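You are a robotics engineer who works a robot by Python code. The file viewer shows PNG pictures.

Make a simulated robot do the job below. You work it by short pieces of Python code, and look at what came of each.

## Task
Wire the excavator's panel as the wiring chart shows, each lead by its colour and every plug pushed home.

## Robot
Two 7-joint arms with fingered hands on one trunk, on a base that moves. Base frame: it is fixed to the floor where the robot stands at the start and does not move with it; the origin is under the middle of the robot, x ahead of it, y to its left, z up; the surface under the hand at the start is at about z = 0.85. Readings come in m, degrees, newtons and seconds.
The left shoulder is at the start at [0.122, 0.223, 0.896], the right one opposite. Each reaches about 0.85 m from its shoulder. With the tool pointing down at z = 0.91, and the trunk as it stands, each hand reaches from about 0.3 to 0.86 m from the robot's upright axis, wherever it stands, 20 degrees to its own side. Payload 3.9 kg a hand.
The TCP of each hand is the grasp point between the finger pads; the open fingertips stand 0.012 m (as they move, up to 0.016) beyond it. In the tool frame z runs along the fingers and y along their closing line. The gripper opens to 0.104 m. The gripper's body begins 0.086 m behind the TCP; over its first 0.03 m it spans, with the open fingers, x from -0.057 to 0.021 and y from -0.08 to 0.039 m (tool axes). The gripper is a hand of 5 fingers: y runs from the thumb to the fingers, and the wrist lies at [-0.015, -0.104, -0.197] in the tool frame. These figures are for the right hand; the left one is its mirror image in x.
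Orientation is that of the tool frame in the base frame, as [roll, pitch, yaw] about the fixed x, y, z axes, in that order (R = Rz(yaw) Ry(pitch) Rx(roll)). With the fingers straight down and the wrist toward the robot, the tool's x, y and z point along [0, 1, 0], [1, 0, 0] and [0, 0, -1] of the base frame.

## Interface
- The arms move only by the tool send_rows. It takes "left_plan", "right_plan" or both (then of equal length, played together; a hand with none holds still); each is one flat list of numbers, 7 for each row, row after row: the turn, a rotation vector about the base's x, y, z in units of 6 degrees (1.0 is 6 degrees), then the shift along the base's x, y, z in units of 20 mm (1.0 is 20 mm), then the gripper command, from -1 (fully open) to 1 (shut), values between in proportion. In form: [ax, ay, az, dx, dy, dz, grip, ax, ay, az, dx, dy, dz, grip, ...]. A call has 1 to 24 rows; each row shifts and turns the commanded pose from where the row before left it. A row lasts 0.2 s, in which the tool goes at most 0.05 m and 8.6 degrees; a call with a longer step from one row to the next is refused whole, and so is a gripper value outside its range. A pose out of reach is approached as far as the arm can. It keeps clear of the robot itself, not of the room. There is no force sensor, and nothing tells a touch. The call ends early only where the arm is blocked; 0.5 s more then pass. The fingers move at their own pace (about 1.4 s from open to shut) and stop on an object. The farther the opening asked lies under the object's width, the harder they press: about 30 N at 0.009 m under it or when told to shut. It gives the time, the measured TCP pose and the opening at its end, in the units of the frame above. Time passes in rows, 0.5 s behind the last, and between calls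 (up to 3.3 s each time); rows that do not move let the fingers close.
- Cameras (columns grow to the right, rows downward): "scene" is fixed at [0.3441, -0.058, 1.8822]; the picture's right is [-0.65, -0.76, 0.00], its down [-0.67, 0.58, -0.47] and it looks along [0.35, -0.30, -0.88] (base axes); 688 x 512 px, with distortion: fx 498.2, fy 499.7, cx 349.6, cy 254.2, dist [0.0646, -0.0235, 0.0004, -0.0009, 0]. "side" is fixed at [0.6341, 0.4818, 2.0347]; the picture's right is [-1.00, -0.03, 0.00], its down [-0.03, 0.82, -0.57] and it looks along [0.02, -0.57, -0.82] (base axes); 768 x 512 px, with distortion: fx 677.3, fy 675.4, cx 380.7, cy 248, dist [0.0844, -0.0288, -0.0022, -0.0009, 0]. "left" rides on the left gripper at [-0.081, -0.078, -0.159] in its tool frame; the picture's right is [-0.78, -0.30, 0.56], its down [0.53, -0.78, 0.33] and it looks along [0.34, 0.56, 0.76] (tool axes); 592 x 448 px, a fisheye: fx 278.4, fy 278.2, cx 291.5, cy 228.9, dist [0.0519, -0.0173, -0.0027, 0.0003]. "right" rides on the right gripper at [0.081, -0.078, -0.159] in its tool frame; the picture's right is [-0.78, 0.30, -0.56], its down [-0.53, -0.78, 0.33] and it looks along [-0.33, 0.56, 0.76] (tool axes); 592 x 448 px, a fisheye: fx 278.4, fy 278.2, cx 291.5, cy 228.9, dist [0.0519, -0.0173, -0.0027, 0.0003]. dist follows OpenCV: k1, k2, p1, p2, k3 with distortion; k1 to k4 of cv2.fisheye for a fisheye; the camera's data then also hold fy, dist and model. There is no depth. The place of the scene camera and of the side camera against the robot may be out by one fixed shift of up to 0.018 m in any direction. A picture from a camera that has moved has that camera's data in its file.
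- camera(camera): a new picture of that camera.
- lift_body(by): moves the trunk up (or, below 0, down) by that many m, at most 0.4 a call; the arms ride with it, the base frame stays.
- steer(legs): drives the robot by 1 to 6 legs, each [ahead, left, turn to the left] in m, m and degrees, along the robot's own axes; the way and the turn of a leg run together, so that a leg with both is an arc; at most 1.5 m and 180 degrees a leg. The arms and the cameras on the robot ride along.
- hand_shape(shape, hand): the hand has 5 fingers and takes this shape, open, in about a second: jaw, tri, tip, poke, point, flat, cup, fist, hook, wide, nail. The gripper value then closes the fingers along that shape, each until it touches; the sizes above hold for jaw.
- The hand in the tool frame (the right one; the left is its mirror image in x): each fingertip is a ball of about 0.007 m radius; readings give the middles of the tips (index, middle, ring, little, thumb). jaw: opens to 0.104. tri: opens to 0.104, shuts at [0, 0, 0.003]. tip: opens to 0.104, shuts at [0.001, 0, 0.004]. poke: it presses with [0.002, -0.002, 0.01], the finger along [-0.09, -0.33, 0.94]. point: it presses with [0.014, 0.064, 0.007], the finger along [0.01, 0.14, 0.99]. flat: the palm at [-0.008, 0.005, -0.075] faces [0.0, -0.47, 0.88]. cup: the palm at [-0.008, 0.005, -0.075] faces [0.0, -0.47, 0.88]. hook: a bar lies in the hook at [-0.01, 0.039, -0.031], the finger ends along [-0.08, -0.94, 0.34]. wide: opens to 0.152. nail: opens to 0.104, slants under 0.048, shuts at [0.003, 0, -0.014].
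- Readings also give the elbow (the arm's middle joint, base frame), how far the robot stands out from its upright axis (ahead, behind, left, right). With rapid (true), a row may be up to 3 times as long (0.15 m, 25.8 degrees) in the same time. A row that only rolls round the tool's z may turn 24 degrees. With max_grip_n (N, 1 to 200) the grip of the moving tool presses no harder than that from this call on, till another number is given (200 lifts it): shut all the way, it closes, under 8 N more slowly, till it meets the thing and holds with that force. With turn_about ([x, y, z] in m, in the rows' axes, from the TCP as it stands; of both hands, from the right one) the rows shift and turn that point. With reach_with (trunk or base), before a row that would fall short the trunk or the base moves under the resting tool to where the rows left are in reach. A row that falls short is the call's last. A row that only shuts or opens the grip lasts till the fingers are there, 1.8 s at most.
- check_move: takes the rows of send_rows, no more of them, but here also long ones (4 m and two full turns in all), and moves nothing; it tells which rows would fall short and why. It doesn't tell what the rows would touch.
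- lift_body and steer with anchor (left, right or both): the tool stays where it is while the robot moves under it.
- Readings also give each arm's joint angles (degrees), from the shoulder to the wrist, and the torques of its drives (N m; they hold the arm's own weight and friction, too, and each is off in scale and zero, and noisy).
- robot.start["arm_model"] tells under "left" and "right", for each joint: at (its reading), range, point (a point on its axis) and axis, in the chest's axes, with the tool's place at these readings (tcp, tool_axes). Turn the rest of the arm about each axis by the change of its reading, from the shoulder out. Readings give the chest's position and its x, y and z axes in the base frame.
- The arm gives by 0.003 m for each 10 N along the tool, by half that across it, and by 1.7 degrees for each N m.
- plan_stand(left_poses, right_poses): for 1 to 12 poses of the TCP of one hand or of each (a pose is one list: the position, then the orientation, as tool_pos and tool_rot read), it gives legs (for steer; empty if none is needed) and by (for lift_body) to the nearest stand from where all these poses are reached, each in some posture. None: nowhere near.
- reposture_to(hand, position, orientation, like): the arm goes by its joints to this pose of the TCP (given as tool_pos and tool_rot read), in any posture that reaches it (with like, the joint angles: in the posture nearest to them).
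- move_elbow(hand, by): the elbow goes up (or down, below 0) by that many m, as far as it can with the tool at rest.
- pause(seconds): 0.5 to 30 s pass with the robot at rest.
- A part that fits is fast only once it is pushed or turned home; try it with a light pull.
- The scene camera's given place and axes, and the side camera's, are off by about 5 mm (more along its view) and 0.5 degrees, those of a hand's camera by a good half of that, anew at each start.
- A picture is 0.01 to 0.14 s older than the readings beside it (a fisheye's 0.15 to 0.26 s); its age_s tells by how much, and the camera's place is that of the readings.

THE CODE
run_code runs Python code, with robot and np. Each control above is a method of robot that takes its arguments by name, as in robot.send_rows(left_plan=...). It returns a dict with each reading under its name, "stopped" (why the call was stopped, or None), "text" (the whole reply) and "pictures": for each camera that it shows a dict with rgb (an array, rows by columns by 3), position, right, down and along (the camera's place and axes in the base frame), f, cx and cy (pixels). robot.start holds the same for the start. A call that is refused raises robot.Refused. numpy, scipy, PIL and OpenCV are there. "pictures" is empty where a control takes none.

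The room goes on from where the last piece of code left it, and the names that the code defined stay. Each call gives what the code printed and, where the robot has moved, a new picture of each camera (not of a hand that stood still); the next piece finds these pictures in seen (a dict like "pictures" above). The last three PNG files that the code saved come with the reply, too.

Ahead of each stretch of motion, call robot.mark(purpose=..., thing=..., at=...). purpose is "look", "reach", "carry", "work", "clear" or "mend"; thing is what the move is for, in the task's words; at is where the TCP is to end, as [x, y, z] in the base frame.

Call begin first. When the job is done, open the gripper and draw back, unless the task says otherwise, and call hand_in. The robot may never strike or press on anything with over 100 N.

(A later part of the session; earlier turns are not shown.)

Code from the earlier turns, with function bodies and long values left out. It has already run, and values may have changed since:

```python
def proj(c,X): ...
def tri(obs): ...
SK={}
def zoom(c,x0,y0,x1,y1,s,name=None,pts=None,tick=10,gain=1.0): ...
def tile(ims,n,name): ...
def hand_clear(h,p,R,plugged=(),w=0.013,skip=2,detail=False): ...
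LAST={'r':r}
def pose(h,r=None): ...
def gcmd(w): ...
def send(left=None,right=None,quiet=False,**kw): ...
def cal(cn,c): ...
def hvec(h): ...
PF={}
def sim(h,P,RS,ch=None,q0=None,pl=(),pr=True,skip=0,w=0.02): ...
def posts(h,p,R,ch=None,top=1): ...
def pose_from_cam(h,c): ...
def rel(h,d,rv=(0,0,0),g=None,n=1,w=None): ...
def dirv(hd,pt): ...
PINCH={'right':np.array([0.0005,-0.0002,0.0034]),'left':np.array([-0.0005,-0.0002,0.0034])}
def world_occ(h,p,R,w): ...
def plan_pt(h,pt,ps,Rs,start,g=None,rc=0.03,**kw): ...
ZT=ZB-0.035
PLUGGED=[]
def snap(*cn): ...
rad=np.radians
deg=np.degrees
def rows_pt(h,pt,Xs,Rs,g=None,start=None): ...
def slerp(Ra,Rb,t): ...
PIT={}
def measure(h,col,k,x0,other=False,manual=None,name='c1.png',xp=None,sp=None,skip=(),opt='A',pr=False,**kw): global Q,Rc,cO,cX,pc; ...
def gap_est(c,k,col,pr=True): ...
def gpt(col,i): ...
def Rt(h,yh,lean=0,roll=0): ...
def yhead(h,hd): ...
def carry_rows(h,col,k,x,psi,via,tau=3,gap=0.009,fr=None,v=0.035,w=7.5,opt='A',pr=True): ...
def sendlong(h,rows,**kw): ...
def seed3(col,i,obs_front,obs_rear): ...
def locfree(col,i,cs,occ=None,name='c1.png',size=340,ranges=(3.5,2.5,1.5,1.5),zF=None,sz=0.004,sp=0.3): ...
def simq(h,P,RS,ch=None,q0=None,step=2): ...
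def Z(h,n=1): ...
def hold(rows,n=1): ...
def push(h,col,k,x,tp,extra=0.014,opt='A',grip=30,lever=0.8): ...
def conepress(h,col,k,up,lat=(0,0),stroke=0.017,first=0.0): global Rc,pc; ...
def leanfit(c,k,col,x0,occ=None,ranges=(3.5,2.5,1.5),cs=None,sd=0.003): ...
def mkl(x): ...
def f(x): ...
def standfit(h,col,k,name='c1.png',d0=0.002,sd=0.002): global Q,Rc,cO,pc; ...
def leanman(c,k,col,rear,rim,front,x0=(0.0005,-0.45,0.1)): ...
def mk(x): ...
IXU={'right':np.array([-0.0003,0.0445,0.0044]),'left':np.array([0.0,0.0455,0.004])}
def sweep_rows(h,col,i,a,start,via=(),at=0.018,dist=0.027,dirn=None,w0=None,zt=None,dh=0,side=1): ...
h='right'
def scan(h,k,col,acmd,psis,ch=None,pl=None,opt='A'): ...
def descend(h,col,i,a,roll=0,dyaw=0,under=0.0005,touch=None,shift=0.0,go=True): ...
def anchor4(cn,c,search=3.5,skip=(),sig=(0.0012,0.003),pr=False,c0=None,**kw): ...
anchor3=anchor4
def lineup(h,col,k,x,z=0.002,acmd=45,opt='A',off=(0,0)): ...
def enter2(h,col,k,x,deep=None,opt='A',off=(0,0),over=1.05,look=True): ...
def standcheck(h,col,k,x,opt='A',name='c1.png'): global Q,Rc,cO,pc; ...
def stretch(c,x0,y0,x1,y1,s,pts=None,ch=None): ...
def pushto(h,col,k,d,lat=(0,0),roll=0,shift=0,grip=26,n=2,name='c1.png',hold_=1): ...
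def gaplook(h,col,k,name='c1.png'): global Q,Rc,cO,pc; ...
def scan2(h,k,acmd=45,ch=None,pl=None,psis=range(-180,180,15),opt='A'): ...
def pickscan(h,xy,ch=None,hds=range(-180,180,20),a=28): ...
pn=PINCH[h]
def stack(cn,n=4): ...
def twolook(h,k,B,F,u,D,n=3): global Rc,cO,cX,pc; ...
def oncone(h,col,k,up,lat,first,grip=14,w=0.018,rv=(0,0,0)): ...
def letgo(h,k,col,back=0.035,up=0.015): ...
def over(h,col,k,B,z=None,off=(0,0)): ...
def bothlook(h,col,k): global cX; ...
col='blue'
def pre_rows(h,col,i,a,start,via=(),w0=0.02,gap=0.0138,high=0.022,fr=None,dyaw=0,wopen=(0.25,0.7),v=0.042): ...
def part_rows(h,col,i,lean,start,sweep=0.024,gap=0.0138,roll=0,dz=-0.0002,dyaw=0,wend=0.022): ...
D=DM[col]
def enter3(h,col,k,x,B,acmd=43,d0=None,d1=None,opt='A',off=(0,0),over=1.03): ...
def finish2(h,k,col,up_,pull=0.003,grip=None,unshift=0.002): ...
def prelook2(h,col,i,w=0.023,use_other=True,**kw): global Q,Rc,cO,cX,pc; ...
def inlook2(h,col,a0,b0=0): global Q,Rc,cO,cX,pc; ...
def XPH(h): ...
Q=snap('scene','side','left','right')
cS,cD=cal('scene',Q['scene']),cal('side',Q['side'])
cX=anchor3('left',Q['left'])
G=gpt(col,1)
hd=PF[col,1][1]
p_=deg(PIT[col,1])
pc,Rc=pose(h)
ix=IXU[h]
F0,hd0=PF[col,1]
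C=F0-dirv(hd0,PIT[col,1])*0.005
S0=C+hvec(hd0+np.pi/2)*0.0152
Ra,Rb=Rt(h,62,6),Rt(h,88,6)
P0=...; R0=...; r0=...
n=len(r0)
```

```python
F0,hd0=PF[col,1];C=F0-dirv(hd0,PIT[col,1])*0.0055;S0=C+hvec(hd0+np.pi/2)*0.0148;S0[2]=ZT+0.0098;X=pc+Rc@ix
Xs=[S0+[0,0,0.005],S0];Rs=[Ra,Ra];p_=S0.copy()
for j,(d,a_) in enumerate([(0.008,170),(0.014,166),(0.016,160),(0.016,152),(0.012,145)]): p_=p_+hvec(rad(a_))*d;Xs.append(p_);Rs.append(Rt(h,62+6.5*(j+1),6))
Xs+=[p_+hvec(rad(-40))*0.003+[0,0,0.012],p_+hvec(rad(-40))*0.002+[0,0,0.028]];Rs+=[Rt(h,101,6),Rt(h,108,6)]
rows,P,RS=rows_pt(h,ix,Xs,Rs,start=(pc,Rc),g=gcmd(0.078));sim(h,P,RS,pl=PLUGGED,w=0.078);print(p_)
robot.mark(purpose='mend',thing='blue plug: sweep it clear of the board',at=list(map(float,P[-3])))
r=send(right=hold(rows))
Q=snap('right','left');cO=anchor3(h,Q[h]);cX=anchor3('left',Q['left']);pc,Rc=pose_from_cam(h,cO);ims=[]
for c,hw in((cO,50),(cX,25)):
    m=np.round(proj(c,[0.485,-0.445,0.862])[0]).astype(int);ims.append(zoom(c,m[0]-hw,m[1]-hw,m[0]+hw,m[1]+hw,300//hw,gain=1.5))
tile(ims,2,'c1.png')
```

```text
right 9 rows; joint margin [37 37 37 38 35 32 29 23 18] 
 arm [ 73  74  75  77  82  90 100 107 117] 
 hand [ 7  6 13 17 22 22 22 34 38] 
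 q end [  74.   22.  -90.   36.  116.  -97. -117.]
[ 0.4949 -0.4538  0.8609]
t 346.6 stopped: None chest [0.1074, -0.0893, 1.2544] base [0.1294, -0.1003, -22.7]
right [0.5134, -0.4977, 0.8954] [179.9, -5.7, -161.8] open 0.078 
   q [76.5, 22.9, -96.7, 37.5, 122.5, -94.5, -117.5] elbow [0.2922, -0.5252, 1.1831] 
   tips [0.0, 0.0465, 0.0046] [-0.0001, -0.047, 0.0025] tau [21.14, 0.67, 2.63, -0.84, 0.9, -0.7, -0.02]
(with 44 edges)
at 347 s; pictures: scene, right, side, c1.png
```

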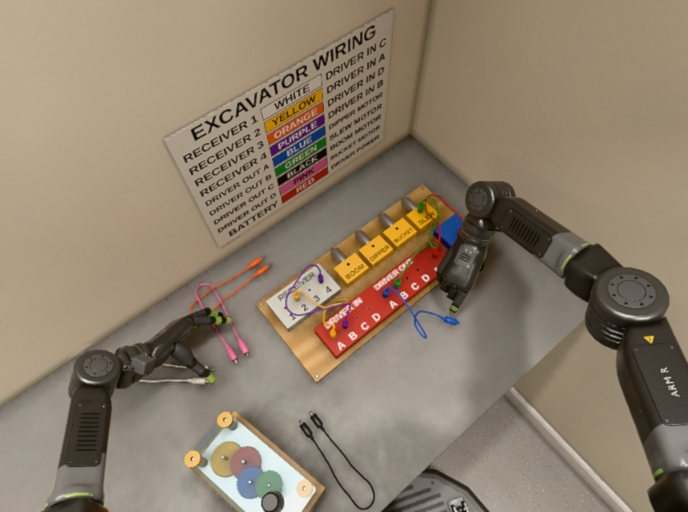

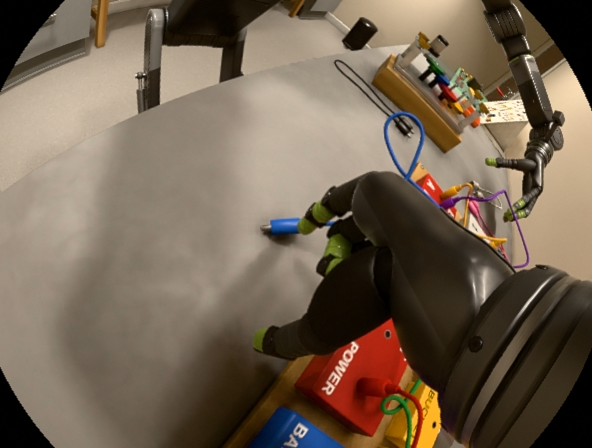

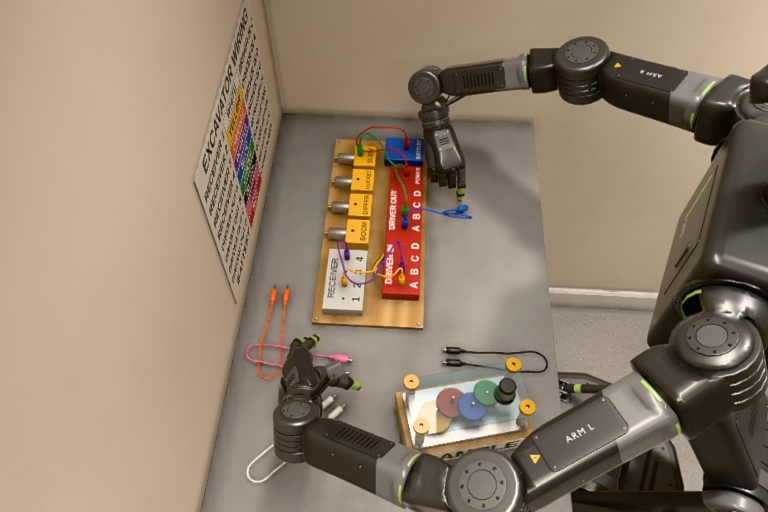

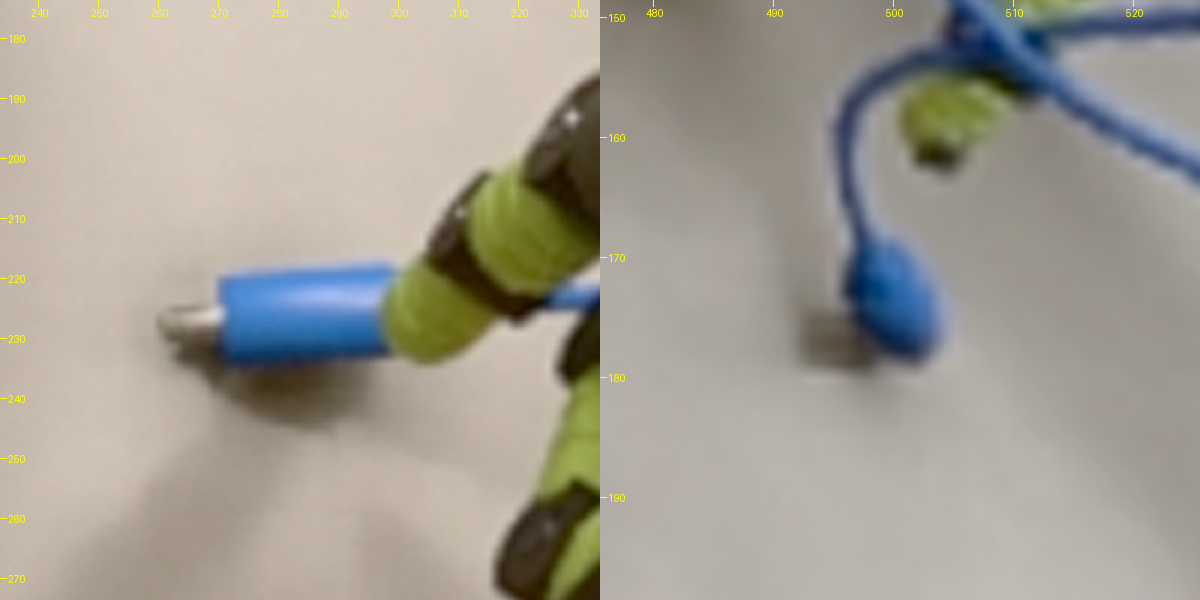

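```python
seed3(col,1,[(cO,(270.3,227.2)),(cX,(501.3,176.2))],[(cO,(300,225)),(cX,(498.5,171.5))])
ims=locfree(col,1,[cO,cX],occ=world_occ(h,pc,Rc,0.078),size=420)
G=gpt(col,1);hd=PF[col,1][1];p_=deg(PIT[col,1]);R=Rt(h,yhead(h,hd),26+p_);posts(h,G-R@pn,R)
X=pc+Rc@pn;T=G+[0,0,0.018];print(X,T)
rows,P,RS=rows_pt(h,pn,[X+(T-X)*[a_,a_,b_] for a_,b_ in((.15,0),(.45,.1),(.75,.4),(.95,.8),(1,1))],list(slerp(Rc,R,[.2,.5,.8,1,1])),start=(pc,Rc),g=[gcmd(w) for w in(0.066,0.05,0.034,0.023,0.023)]);simq(h,P,RS,step=1)
```

```text
[ 0.4791 -0.4529  0.8554] -138.46468123290504 -28.706997827548463 0.026333029071405247
blue 1 [ 0.479  -0.4536  0.8559] [-136.5  -26.9] moved [-0.1 -0.7  0.5] [46, 40] rms 0.48 pin over table -1.2
   [  80.   20. -116.   50.  131.  -86. -137.] margin 29 clear 150 [ 0.3031 -0.5169  1.1892]
   [  80.   20. -116.   50.  -49.   86.   43.] margin 29 clear 150 [ 0.3031 -0.5169  1.1892]
[ 0.5104 -0.4978  0.9073] [ 0.4893 -0.4438  0.8811]
0 [  76   23  -96   40  120  -95 -120] m 20 dq 3
1 [  76   24  -94   46  118  -95 -123] m 20 dq 6
2 [  74   25  -93   51  115  -95 -127] m 20 dq 5
3 [  73   24  -93   53  113  -95 -130] m 20 dq 3
4 [  72   24  -93   53  112  -95 -130] m 20 dq 1
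at 347 s; pictures: c1.png
```

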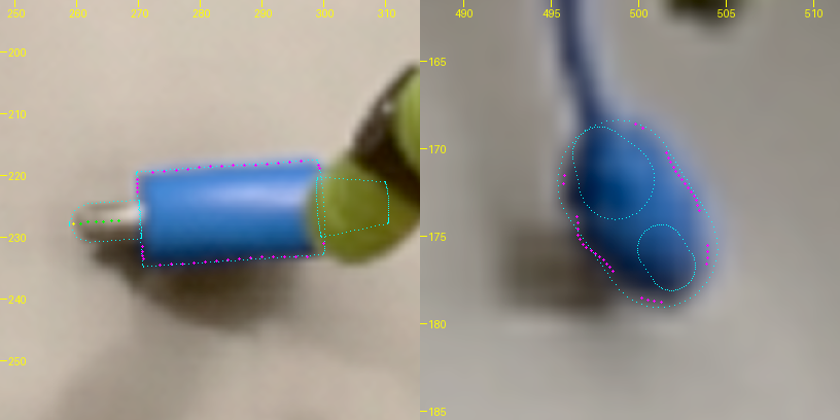

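```python
robot.mark(purpose='mend',thing='blue lead, second plug: pick it up again',at=list(map(float,G-R@pn)))
r=send(right=hold(rows),max_grip_n=20);F0=PF[col,1][0].copy()
ims=prelook2(h,col,1,sz=0.001,sp=0.08)
if np.linalg.norm(PF[col,1][0]-F0)<0.005:
    tile(ims,2,'c2.png');PF[col,1]=(PF[col,1][0]-dirv(PF[col,1][1],PIT[col,1])*0.001,PF[col,1][1])
    w=descend(h,col,1,26,under=0.0);x=inlook2(h,col,26)
```

```text
t 348.9 stopped: None chest [0.1081, -0.0893, 1.2572] base [0.1294, -0.1003, -22.7]
right [0.4915, -0.4413, 0.8696] [180.0, 0.9, -136.6] open 0.0225 
   q [74.7, 24.0, -98.4, 53.2, 117.1, -92.2, -130.3] elbow [0.2839, -0.5307, 1.1742] 
   tips [0.0032, 0.0181, -0.0144] [0.0019, -0.0193, -0.0148] tau [20.66, 0.87, 3.55, 0.24, 0.8, -0.61, 0.0]
(with 14 edges) 4 [-1.8 -0.1 -1.2 -0.4  1.8  0.5]
blue 1 [ 0.4792 -0.454   0.8558] [-136.1  -27.5] moved [ 0.2 -0.4 -0.1] [38, 40] rms 0.40 pin over table -1.4
closed: opening 0.0093 tips [0.004, 0.0098, -0.0145] [0.0025, -0.0147, -0.0146]
(with 11 edges) pinch [  3.86  -2.53 -14.27] a,b [26.4 -3.3] tip [27.11 -4.02 -2.73] [31] rms 0.52
at 352 s; pictures: scene, right, side, c2.png, c1.png
```

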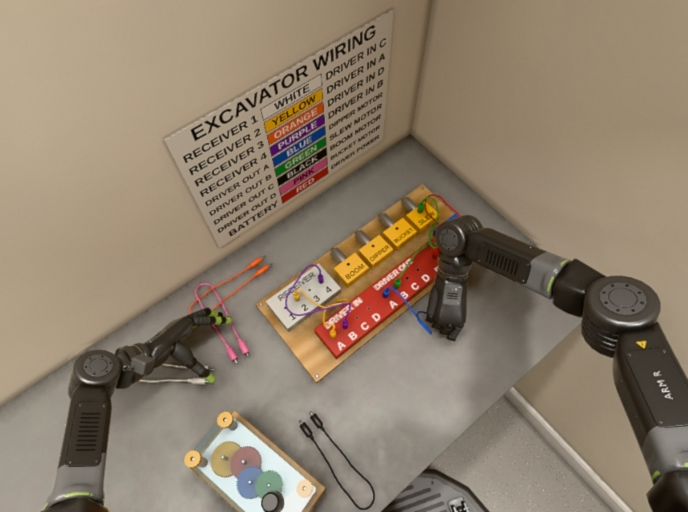

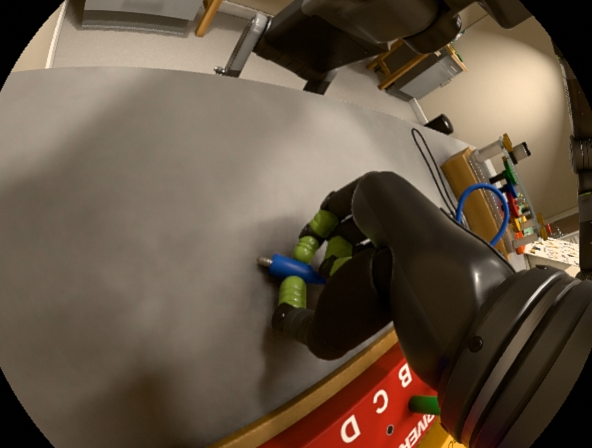

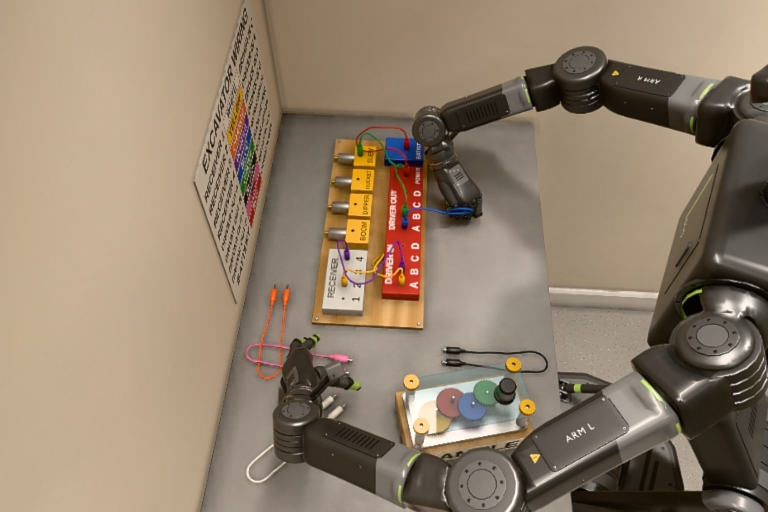

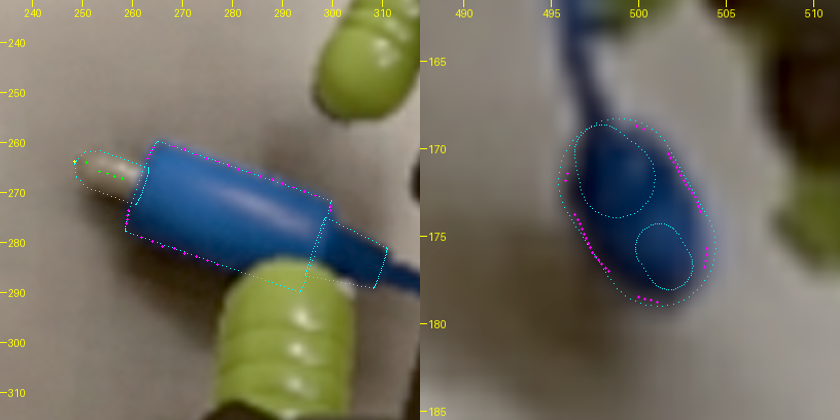

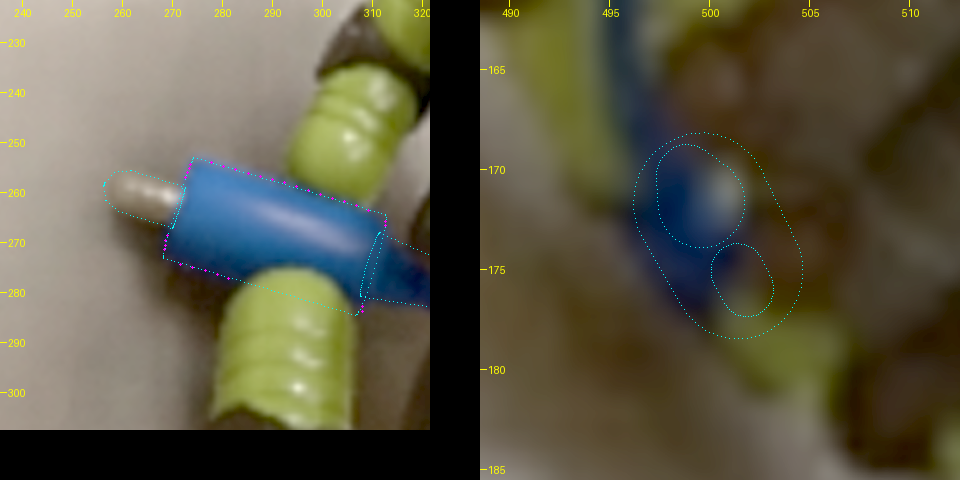

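```python
k='DIP';x0=x.copy();x0[1]=-0.003;x0[2]=-0.0138;x0[3]=rad(26);x0[4]=rad(-2)
rows,P,RS=carry_rows(h,col,k,x0,40,[(0.51,-0.465,1.0),(0.59,-0.47,1.075),(0.70,-0.445,1.05)],tau=43-26,gap=0.008,fr=[.25,.7,.97,1,1]);simq(h,P,RS)
robot.mark(purpose='carry',thing='blue plug to DIPPER MOTOR',at=list(map(float,P[-1])))
r=sendlong(h,hold(rows),max_grip_n=8)
x,F,u=measure(h,col,k,x0.copy(),xp=x0.copy(),sp=(0.001,0.0005,0.001,0.25,0.03),name='c2.png')
B=F+u*(D['Lp']-D['rp']);twolook(h,k,B,F,u,D)
```

```text
right 23 rows; joint margin [24 23 23 25 29 32 35 41 46 48 52 54 53 52 49 51 53 52 49 46 44 43 43] 
 arm [143 140 136 124 103  87  77  69  63  59  56  55  55  58  68  80  96 113 128 142 152 158 156] 
 hand [ 11  19  30  45  73  96 110 117 123 127 130 135 139 142 142 141 139 130 109  77  49  33  27] 
 q end [ 70.  20. -92.  63.  23. -28.   5.]
0 [  74   23  -99   51  117  -91 -133] m 24 dq 1
2 [  76   24  -99   54  118  -92 -131] m 23 dq 2
4 [  80   32  -98   64  120  -86 -122] m 29 dq 7
6 [  84   40  -92   74  119  -80 -109] m 35 dq 6
8 [ 87  44 -93  81 118 -68 -99] m 46 dq 6
10 [ 89  47 -93  87 112 -56 -86] m 52 dq 7
12 [ 90  47 -92  91  99 -46 -67] m 53 dq 10
14 [ 92  42 -98  90  79 -36 -42] m 49 dq 14
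16 [ 86  34 -94  85  50 -37 -12] m 53 dq 15
18 [ 78  26 -93  75  35 -35  -2] m 49 dq 5
20 [ 72  21 -92  66  26 -30   4] m 44 dq 4
22 [ 70  20 -92  63  23 -28   5] m 43 dq 1
t 356.8 stopped: None chest [0.1077, -0.0893, 1.2536] base [0.1294, -0.1003, -22.7]
right [0.7395, -0.4433, 0.9146] [177.3, 47.3, 128.0] open 0.0069 
   q [70.3, 19.9, -92.5, 63.7, 23.5, -28.7, 5.3] elbow [0.2932, -0.5096, 1.1437] 
   tips [0.0032, 0.0096, -0.0128] [0.0027, -0.0136, -0.0153] tau [21.61, 0.24, 4.31, 0.98, -0.6, 0.56, 0.0]
(with 112 edges) 4 marks; nudge [-1.8 -0.8  0.2 -1.3 -3.3  0.6] sd [0.2 0.3 0.3]
pinch [  3.65  -2.97 -12.33] a,b [23.6 -1.8] tip [27.47 -3.78 -1.95] [36] rms 0.42
tip-socket mm [ 1.03 -0.6   8.76] axis [-0.213  0.252 -0.944]
(with 112 edges) ball-socket by the model [ 1.6 -1.3 11.3] nudge [-1.8 -0.8  0.3 -1.1 -2.5  0.4]
[259.6 259.7] [242.8 255.5]
[395.5 105.6] [394.1 111.6]
at 357 s; pictures: scene, right, side, c2.png, c1.png
```

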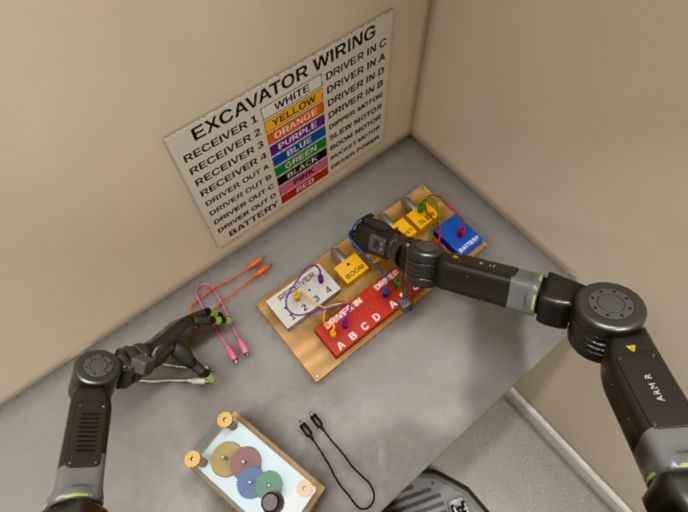

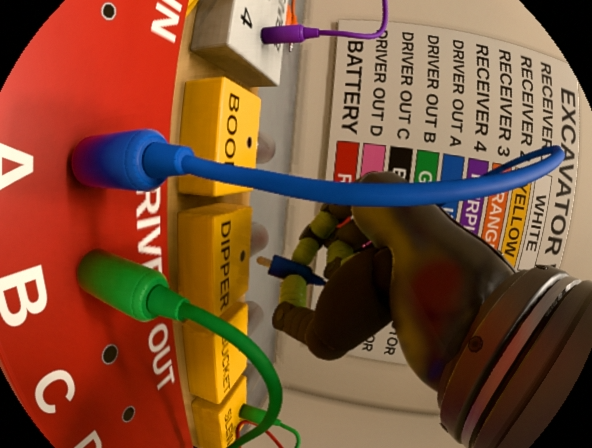

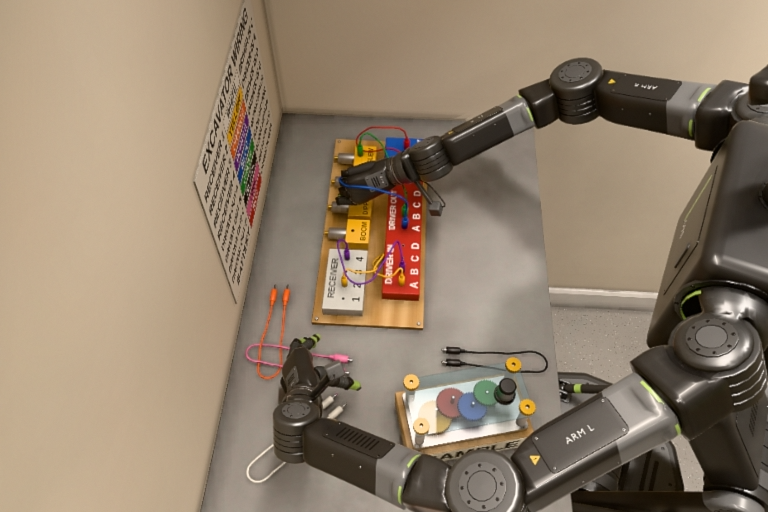

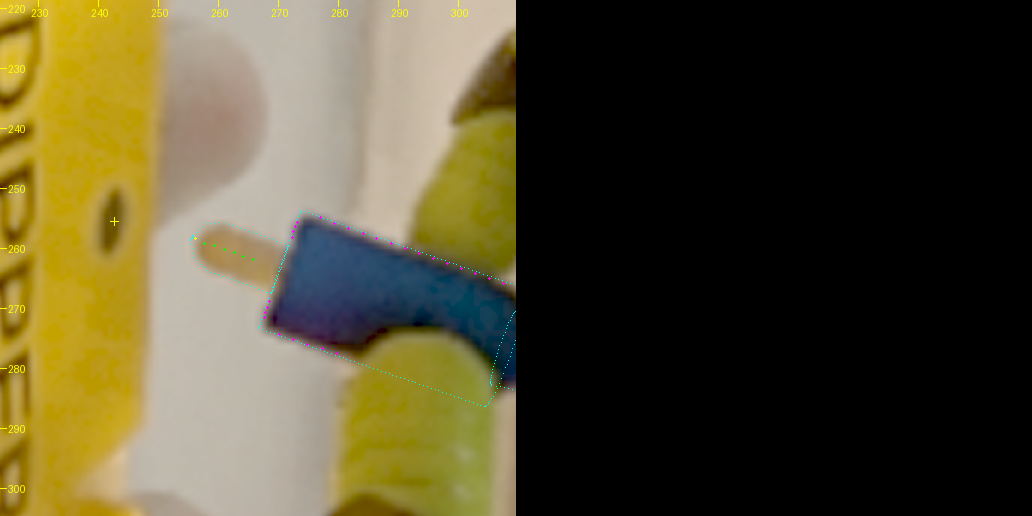

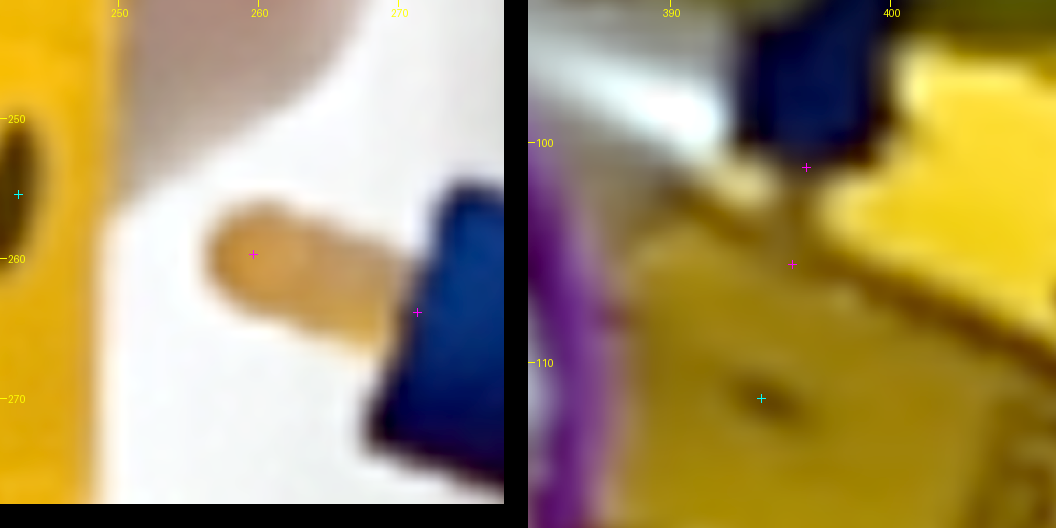

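```python
enter3(h,col,k,x,B,d1=0.0036,off=(-0.0002,0.0002));g,e=bothlook(h,col,k)
```

```text
force [ 5.5 -4.   3.3] opening 0.0068
(with 98 edges) 2 marks; nudge [ 0.3 -0.2 -0.8 -0.7 -0.7 -2.9] pinch-socket [ 1.7 -0.7 22.7]
edges at [(np.float64(7.9), 143), (np.float64(5.6), 41), (np.float64(9.6), 24)]
at 359 s; pictures: scene, right, side, c1.png
```

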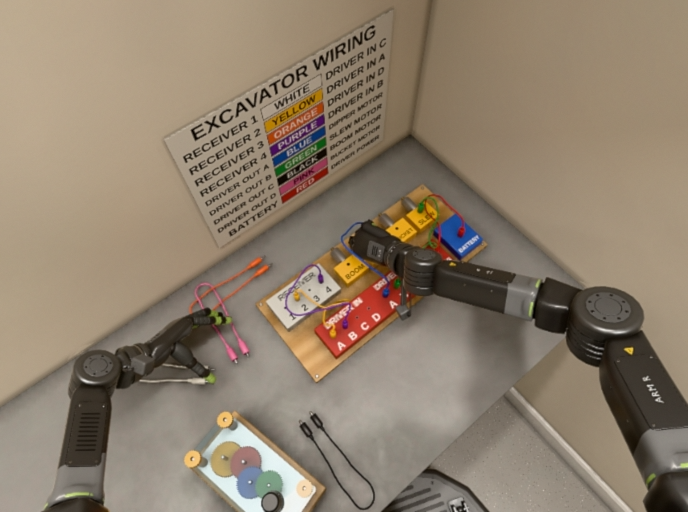

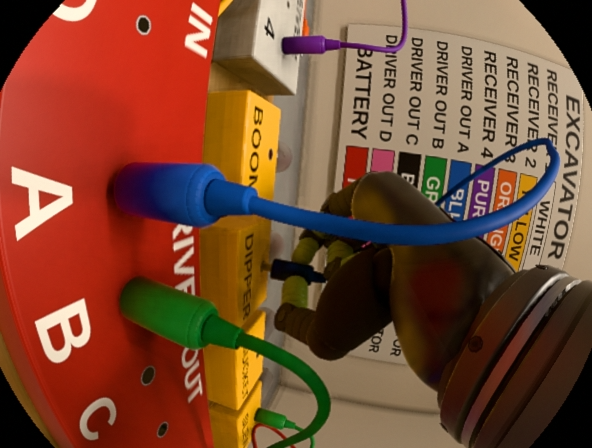

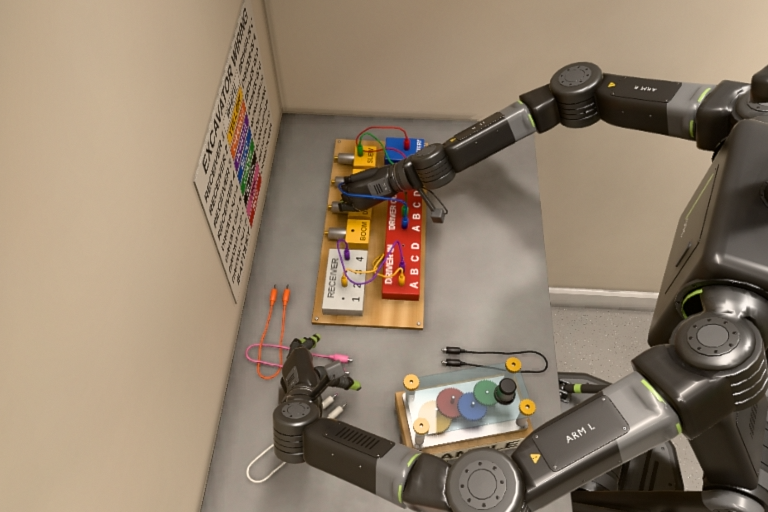

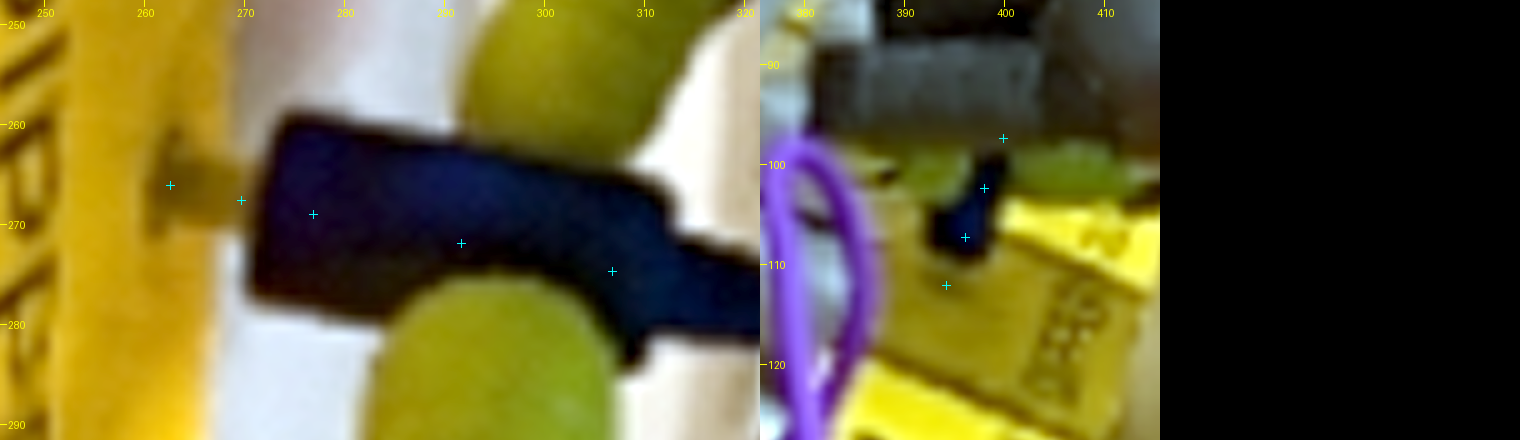

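```python
g,e,im=pushto(h,col,k,0.0185,lat=(-0.0007,0.0),roll=2.5,shift=0.0012,grip=30,n=5,hold_=2)
Q=snap('left');zoom(Q['left'],330,0,530,200,4,gain=1.8).save('c2.png')
```

```text
force [ 2.3 -4.8 19.8] opening 0.0061 tips [0.0032, 0.0096, -0.0128] [-0.0016, -0.0125, -0.0155] None
(with 75 edges) 3 marks; nudge [-0.6  0.2  1.1 -2.5  9.5 -4.7] pinch-socket [-1.  -1.  14.3]
edges at [(np.float64(5.0), 99), (np.float64(-4.5), 30), (np.float64(3.6), 27)]
at 361 s; pictures: scene, right, side, c1.png, c2.png
```

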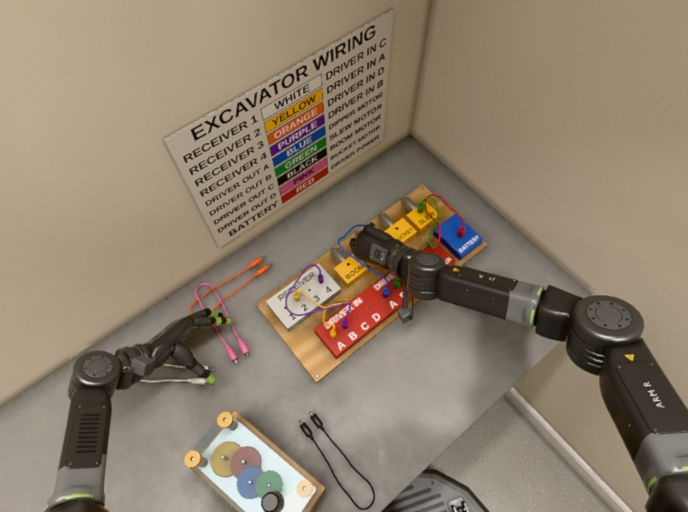

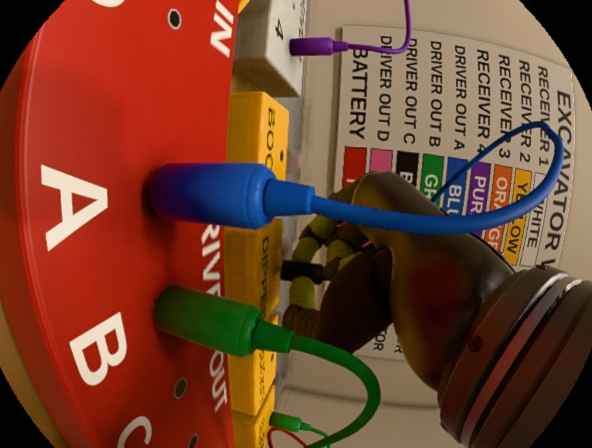

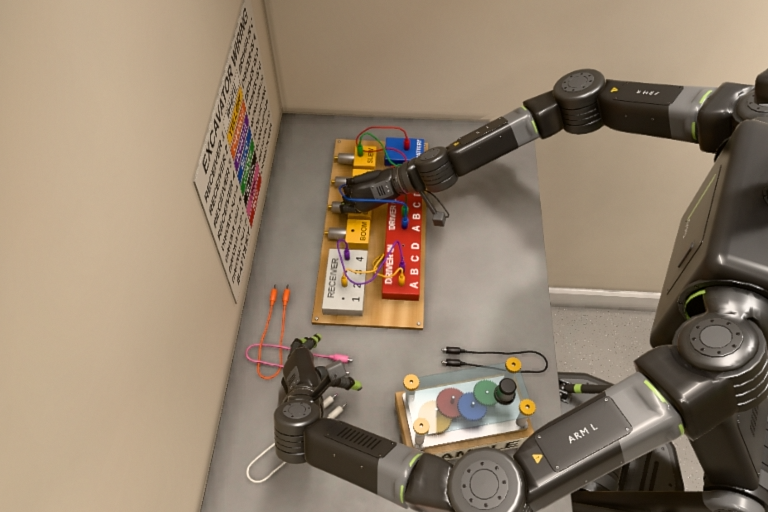

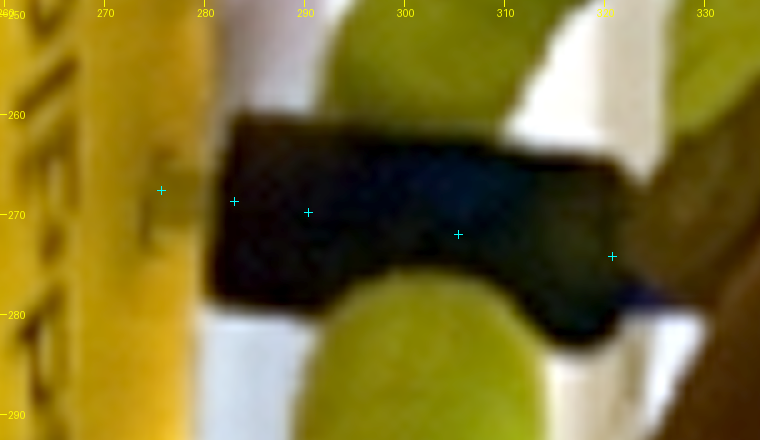

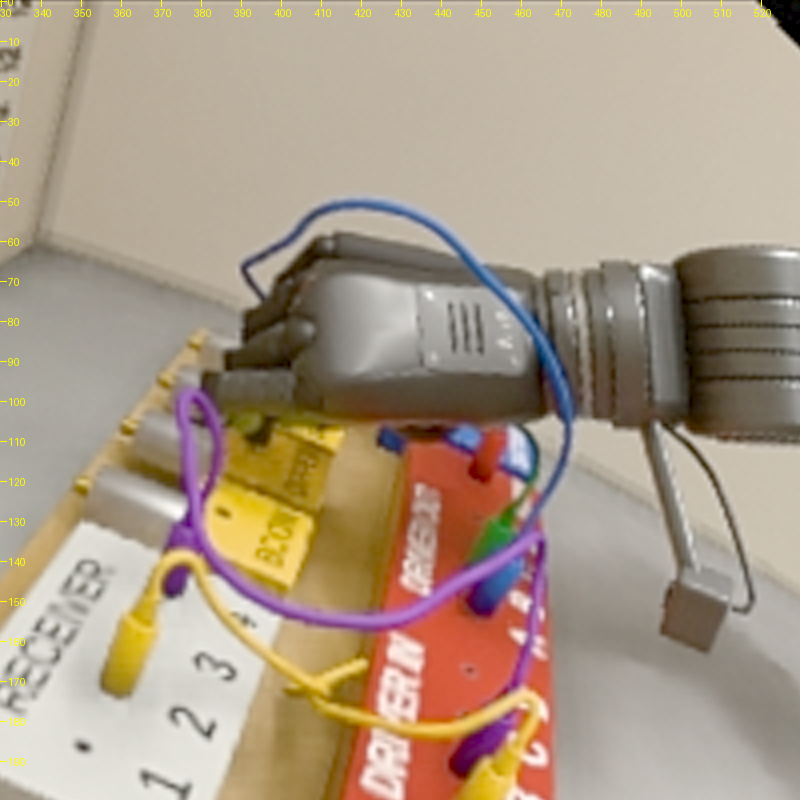

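```python
g,e,im=pushto(h,col,k,0.005,lat=(0.0,-0.0006),roll=1,grip=32,n=2,hold_=2)
```

```text
force [ 6.1 -6.1 21.4] opening 0.0061 tips [0.0032, 0.0096, -0.0128] [-0.0038, -0.0116, -0.0164] None
(with 77 edges) 2 marks; nudge [-1.1 -1.2  0.2 -0.9  2.2 -3.7] pinch-socket [-0.2 -1.2 11.3]
edges at [(np.float64(4.6), 124), (np.float64(3.0), 33), (np.float64(-4.7), 29)]
at 362 s; pictures: scene, side, c1.png
```

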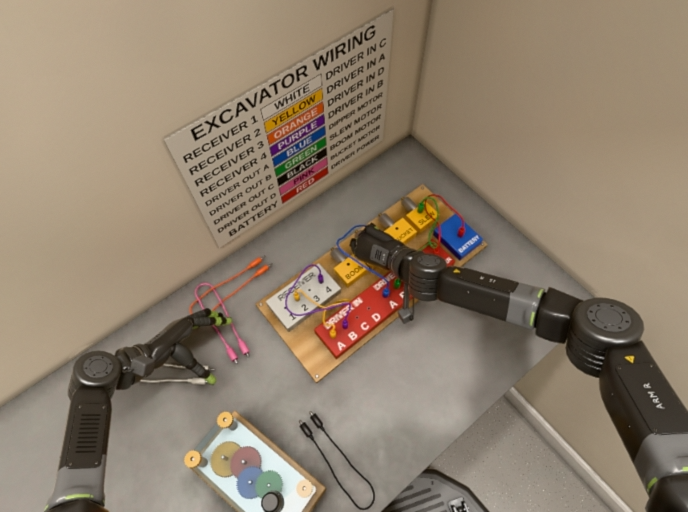

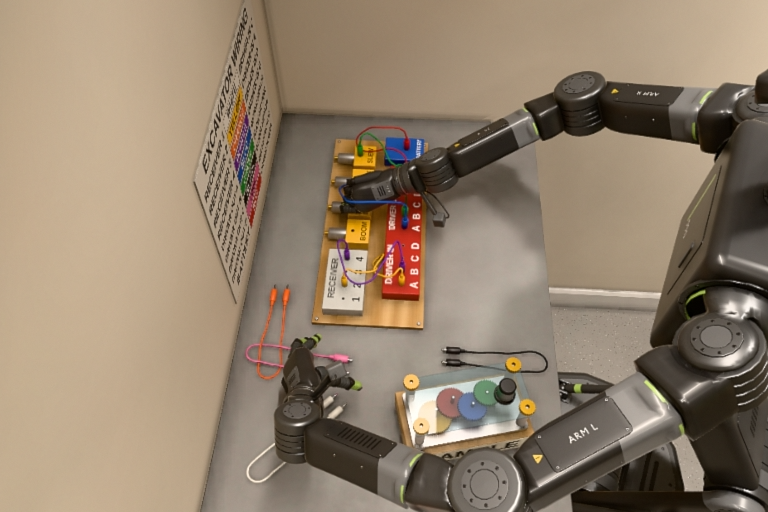

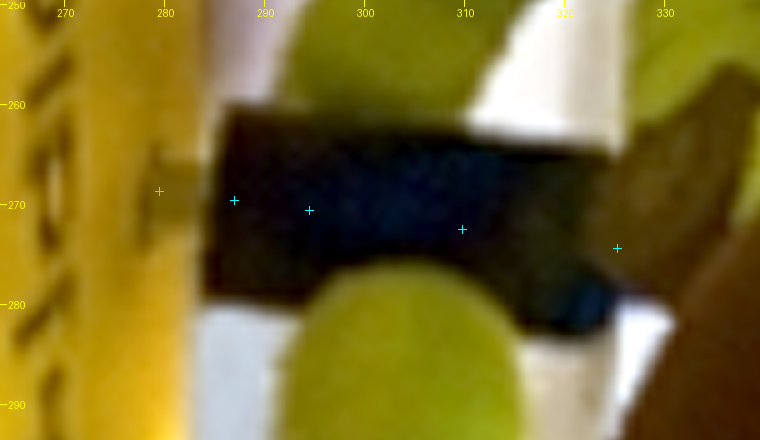

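```python
cX=anchor3('left',stack('left',4),3.5,skip=(k,));m=np.round(proj(cX,SK[k]+[0,0,0.012])[0]).astype(int)
a=stretch(cX,m[0]-16,m[1]-16,m[0]+16,m[1]+14,18,pts=list(proj(cX,[SK[k]+[0,0,z] for z in(0,.01,.02,.03)])))
b=zoom(stack(h,3),270,235,360,305,8,gain=3.0);tile([a,b],2,'c1.png')
r=LAST['r'];p_,R_=pose(h);print([np.round((p_+R_@np.array(t)-SK[k])*1000,1) for t in r['right_fingertips']])
```

```text
[array([10.8,  8.6, 13. ]), array([-18.2,  18.4,  50.6]), array([-16.5,  11.5,  67.3]), array([-16.4,   6.1,  78.7]), array([-4.6, -7.1, 18.5])]
at 362 s; pictures: c1.png
```

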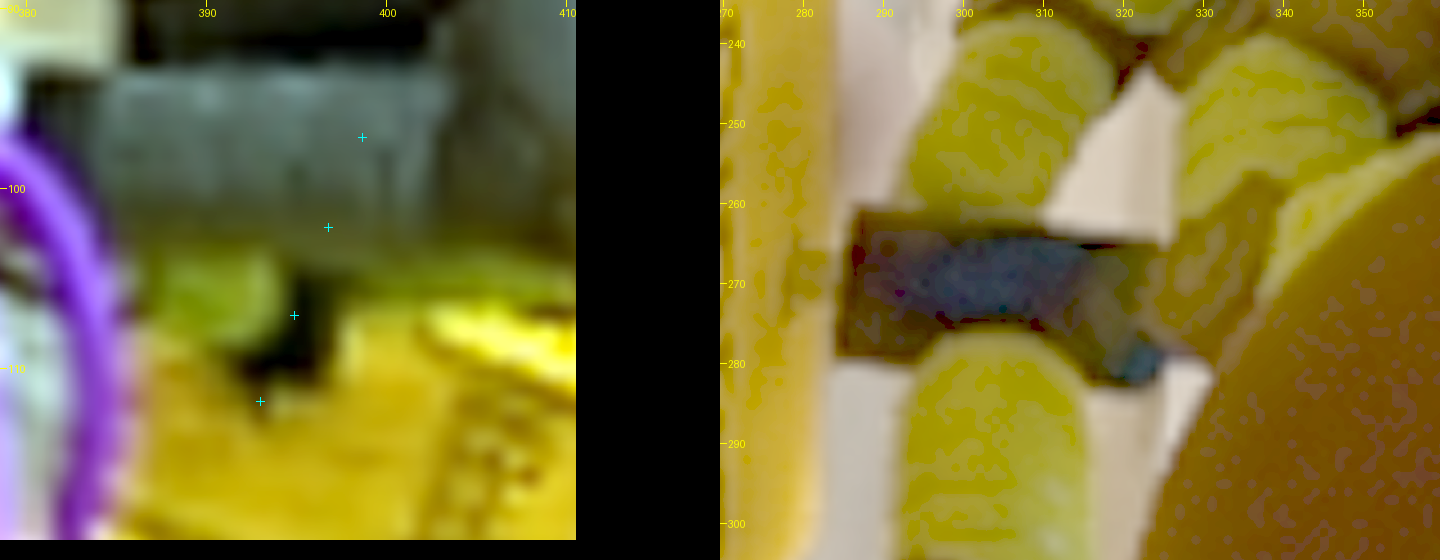

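```python
g,e,im=pushto(h,col,k,0.001,lat=(-0.0026,0.0016),grip=32,n=2,hold_=2)
```

```text
force [ 4.9 -4.8 18.3] opening 0.0058 tips [0.0032, 0.0096, -0.0128] [-0.0036, -0.0111, -0.0163] None
(with 66 edges) 3 marks; nudge [-1.2 -0.6 -0.6  0.6  1.6 -0. ] pinch-socket [-1.7 -0.7  7.7]
edges at [(np.float64(1.2), 87), (np.float64(-3.8), 39), (np.float64(-5.3), 33)]
at 363 s; pictures: scene, right, side, c1.png
```

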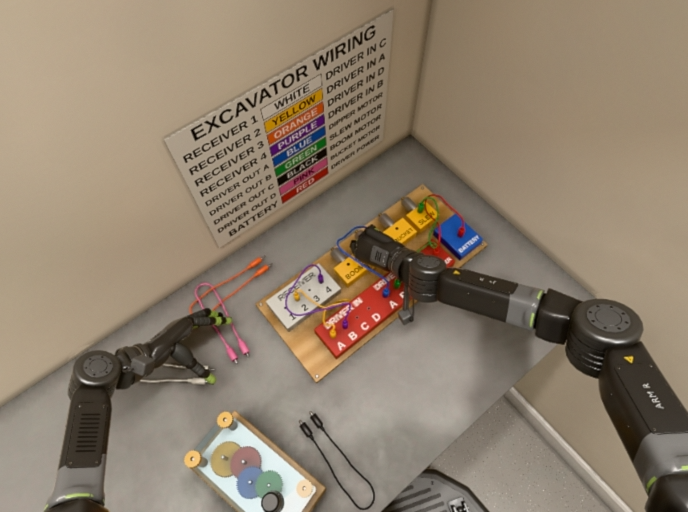

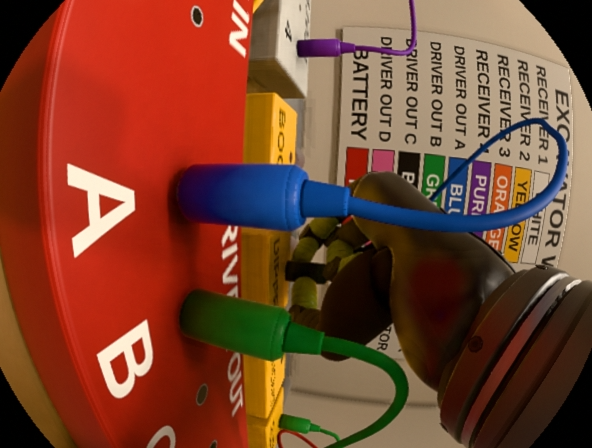

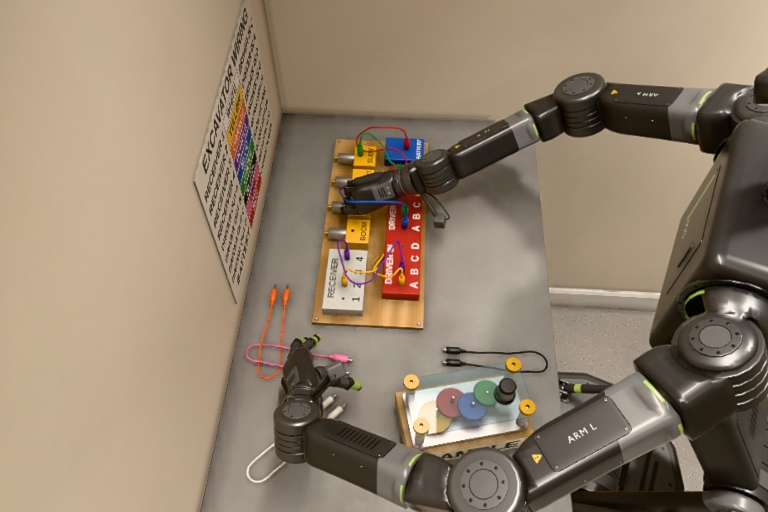

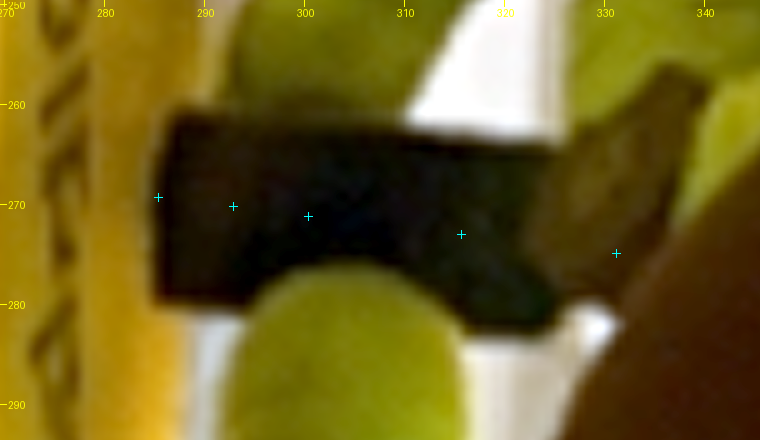

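```python
PLUGGED.append('DIP')
im=finish2(h,k,col,0.012,pull=0.003,grip=12,unshift=0.003)
T=pc+Rc@pn;g2=gcmd(0.022);T1=T-Rc[:,2]*0.028+[0,0,0.012]
r1,P1,R1=plan_pt(h,pn,[T1,T1+[-0.035,-0.016,0.022]],[Rc]*2,(pc,Rc),g=g2,v=0.022,e0=1.0,e1=1.5,rc=0.015)
sim(h,P1,R1,pl=PLUGGED)
robot.mark(purpose='clear',thing='blue plug in DIPPER MOTOR',at=list(map(float,P1[-1])))
r=send(right=np.r_[rel(h,[0,0,0],g=g2),hold(r1)])
c=anchor3(h,snap(h)[h],skip=(k,));gap_est(c,k,col);m=np.round(proj(c,SK[k]+[0,0,0.012])[0]).astype(int)
tile([zoom(snap('left')['left'],350,10,550,180,3,gain=1.8),zoom(c,m[0]-30,m[1]-30,m[0]+30,m[1]+30,8,gain=2,pts=list(proj(c,[SK[k]])))],2,'c1.png')
```

```text
pull [ 9.8 -4.4 -3.5]
(with 72 edges) 5 marks; nudge [-0.5 -0.1  0.   0.9  4.2 -2.7] pinch-socket [-1.   0.7 10. ]
edges at [(np.float64(1.2), 77), (np.float64(-0.5), 33), (np.float64(8.5), 25)]
right 5 rows; joint margin [44 46 49 53 54] 
 arm [144 147 132 116 112] 
 hand [ 2 13 20 32 37] 
 q end [ 69.  31. -91.  85.  15. -36.  14.]
t 366.5 stopped: None chest [0.1089, -0.0893, 1.2564] base [0.1294, -0.1003, -22.7]
right [0.6817, -0.4348, 0.9449] [172.3, 46.7, 124.5] open 0.0234 
   q [67.0, 31.2, -87.3, 85.7, 15.1, -37.6, 11.6] elbow [0.2446, -0.557, 1.1407] 
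   tips [0.0033, 0.019, -0.0141] [0.0029, -0.0181, -0.015] tau [20.17, 1.19, 5.06, 2.34, -0.6, 0.37, -0.02]
edges at [(np.float64(1.5), 86), (np.float64(-1.2), 28), (np.float64(7.0), 20)]
at 367 s; pictures: scene, right, side, c1.png
```

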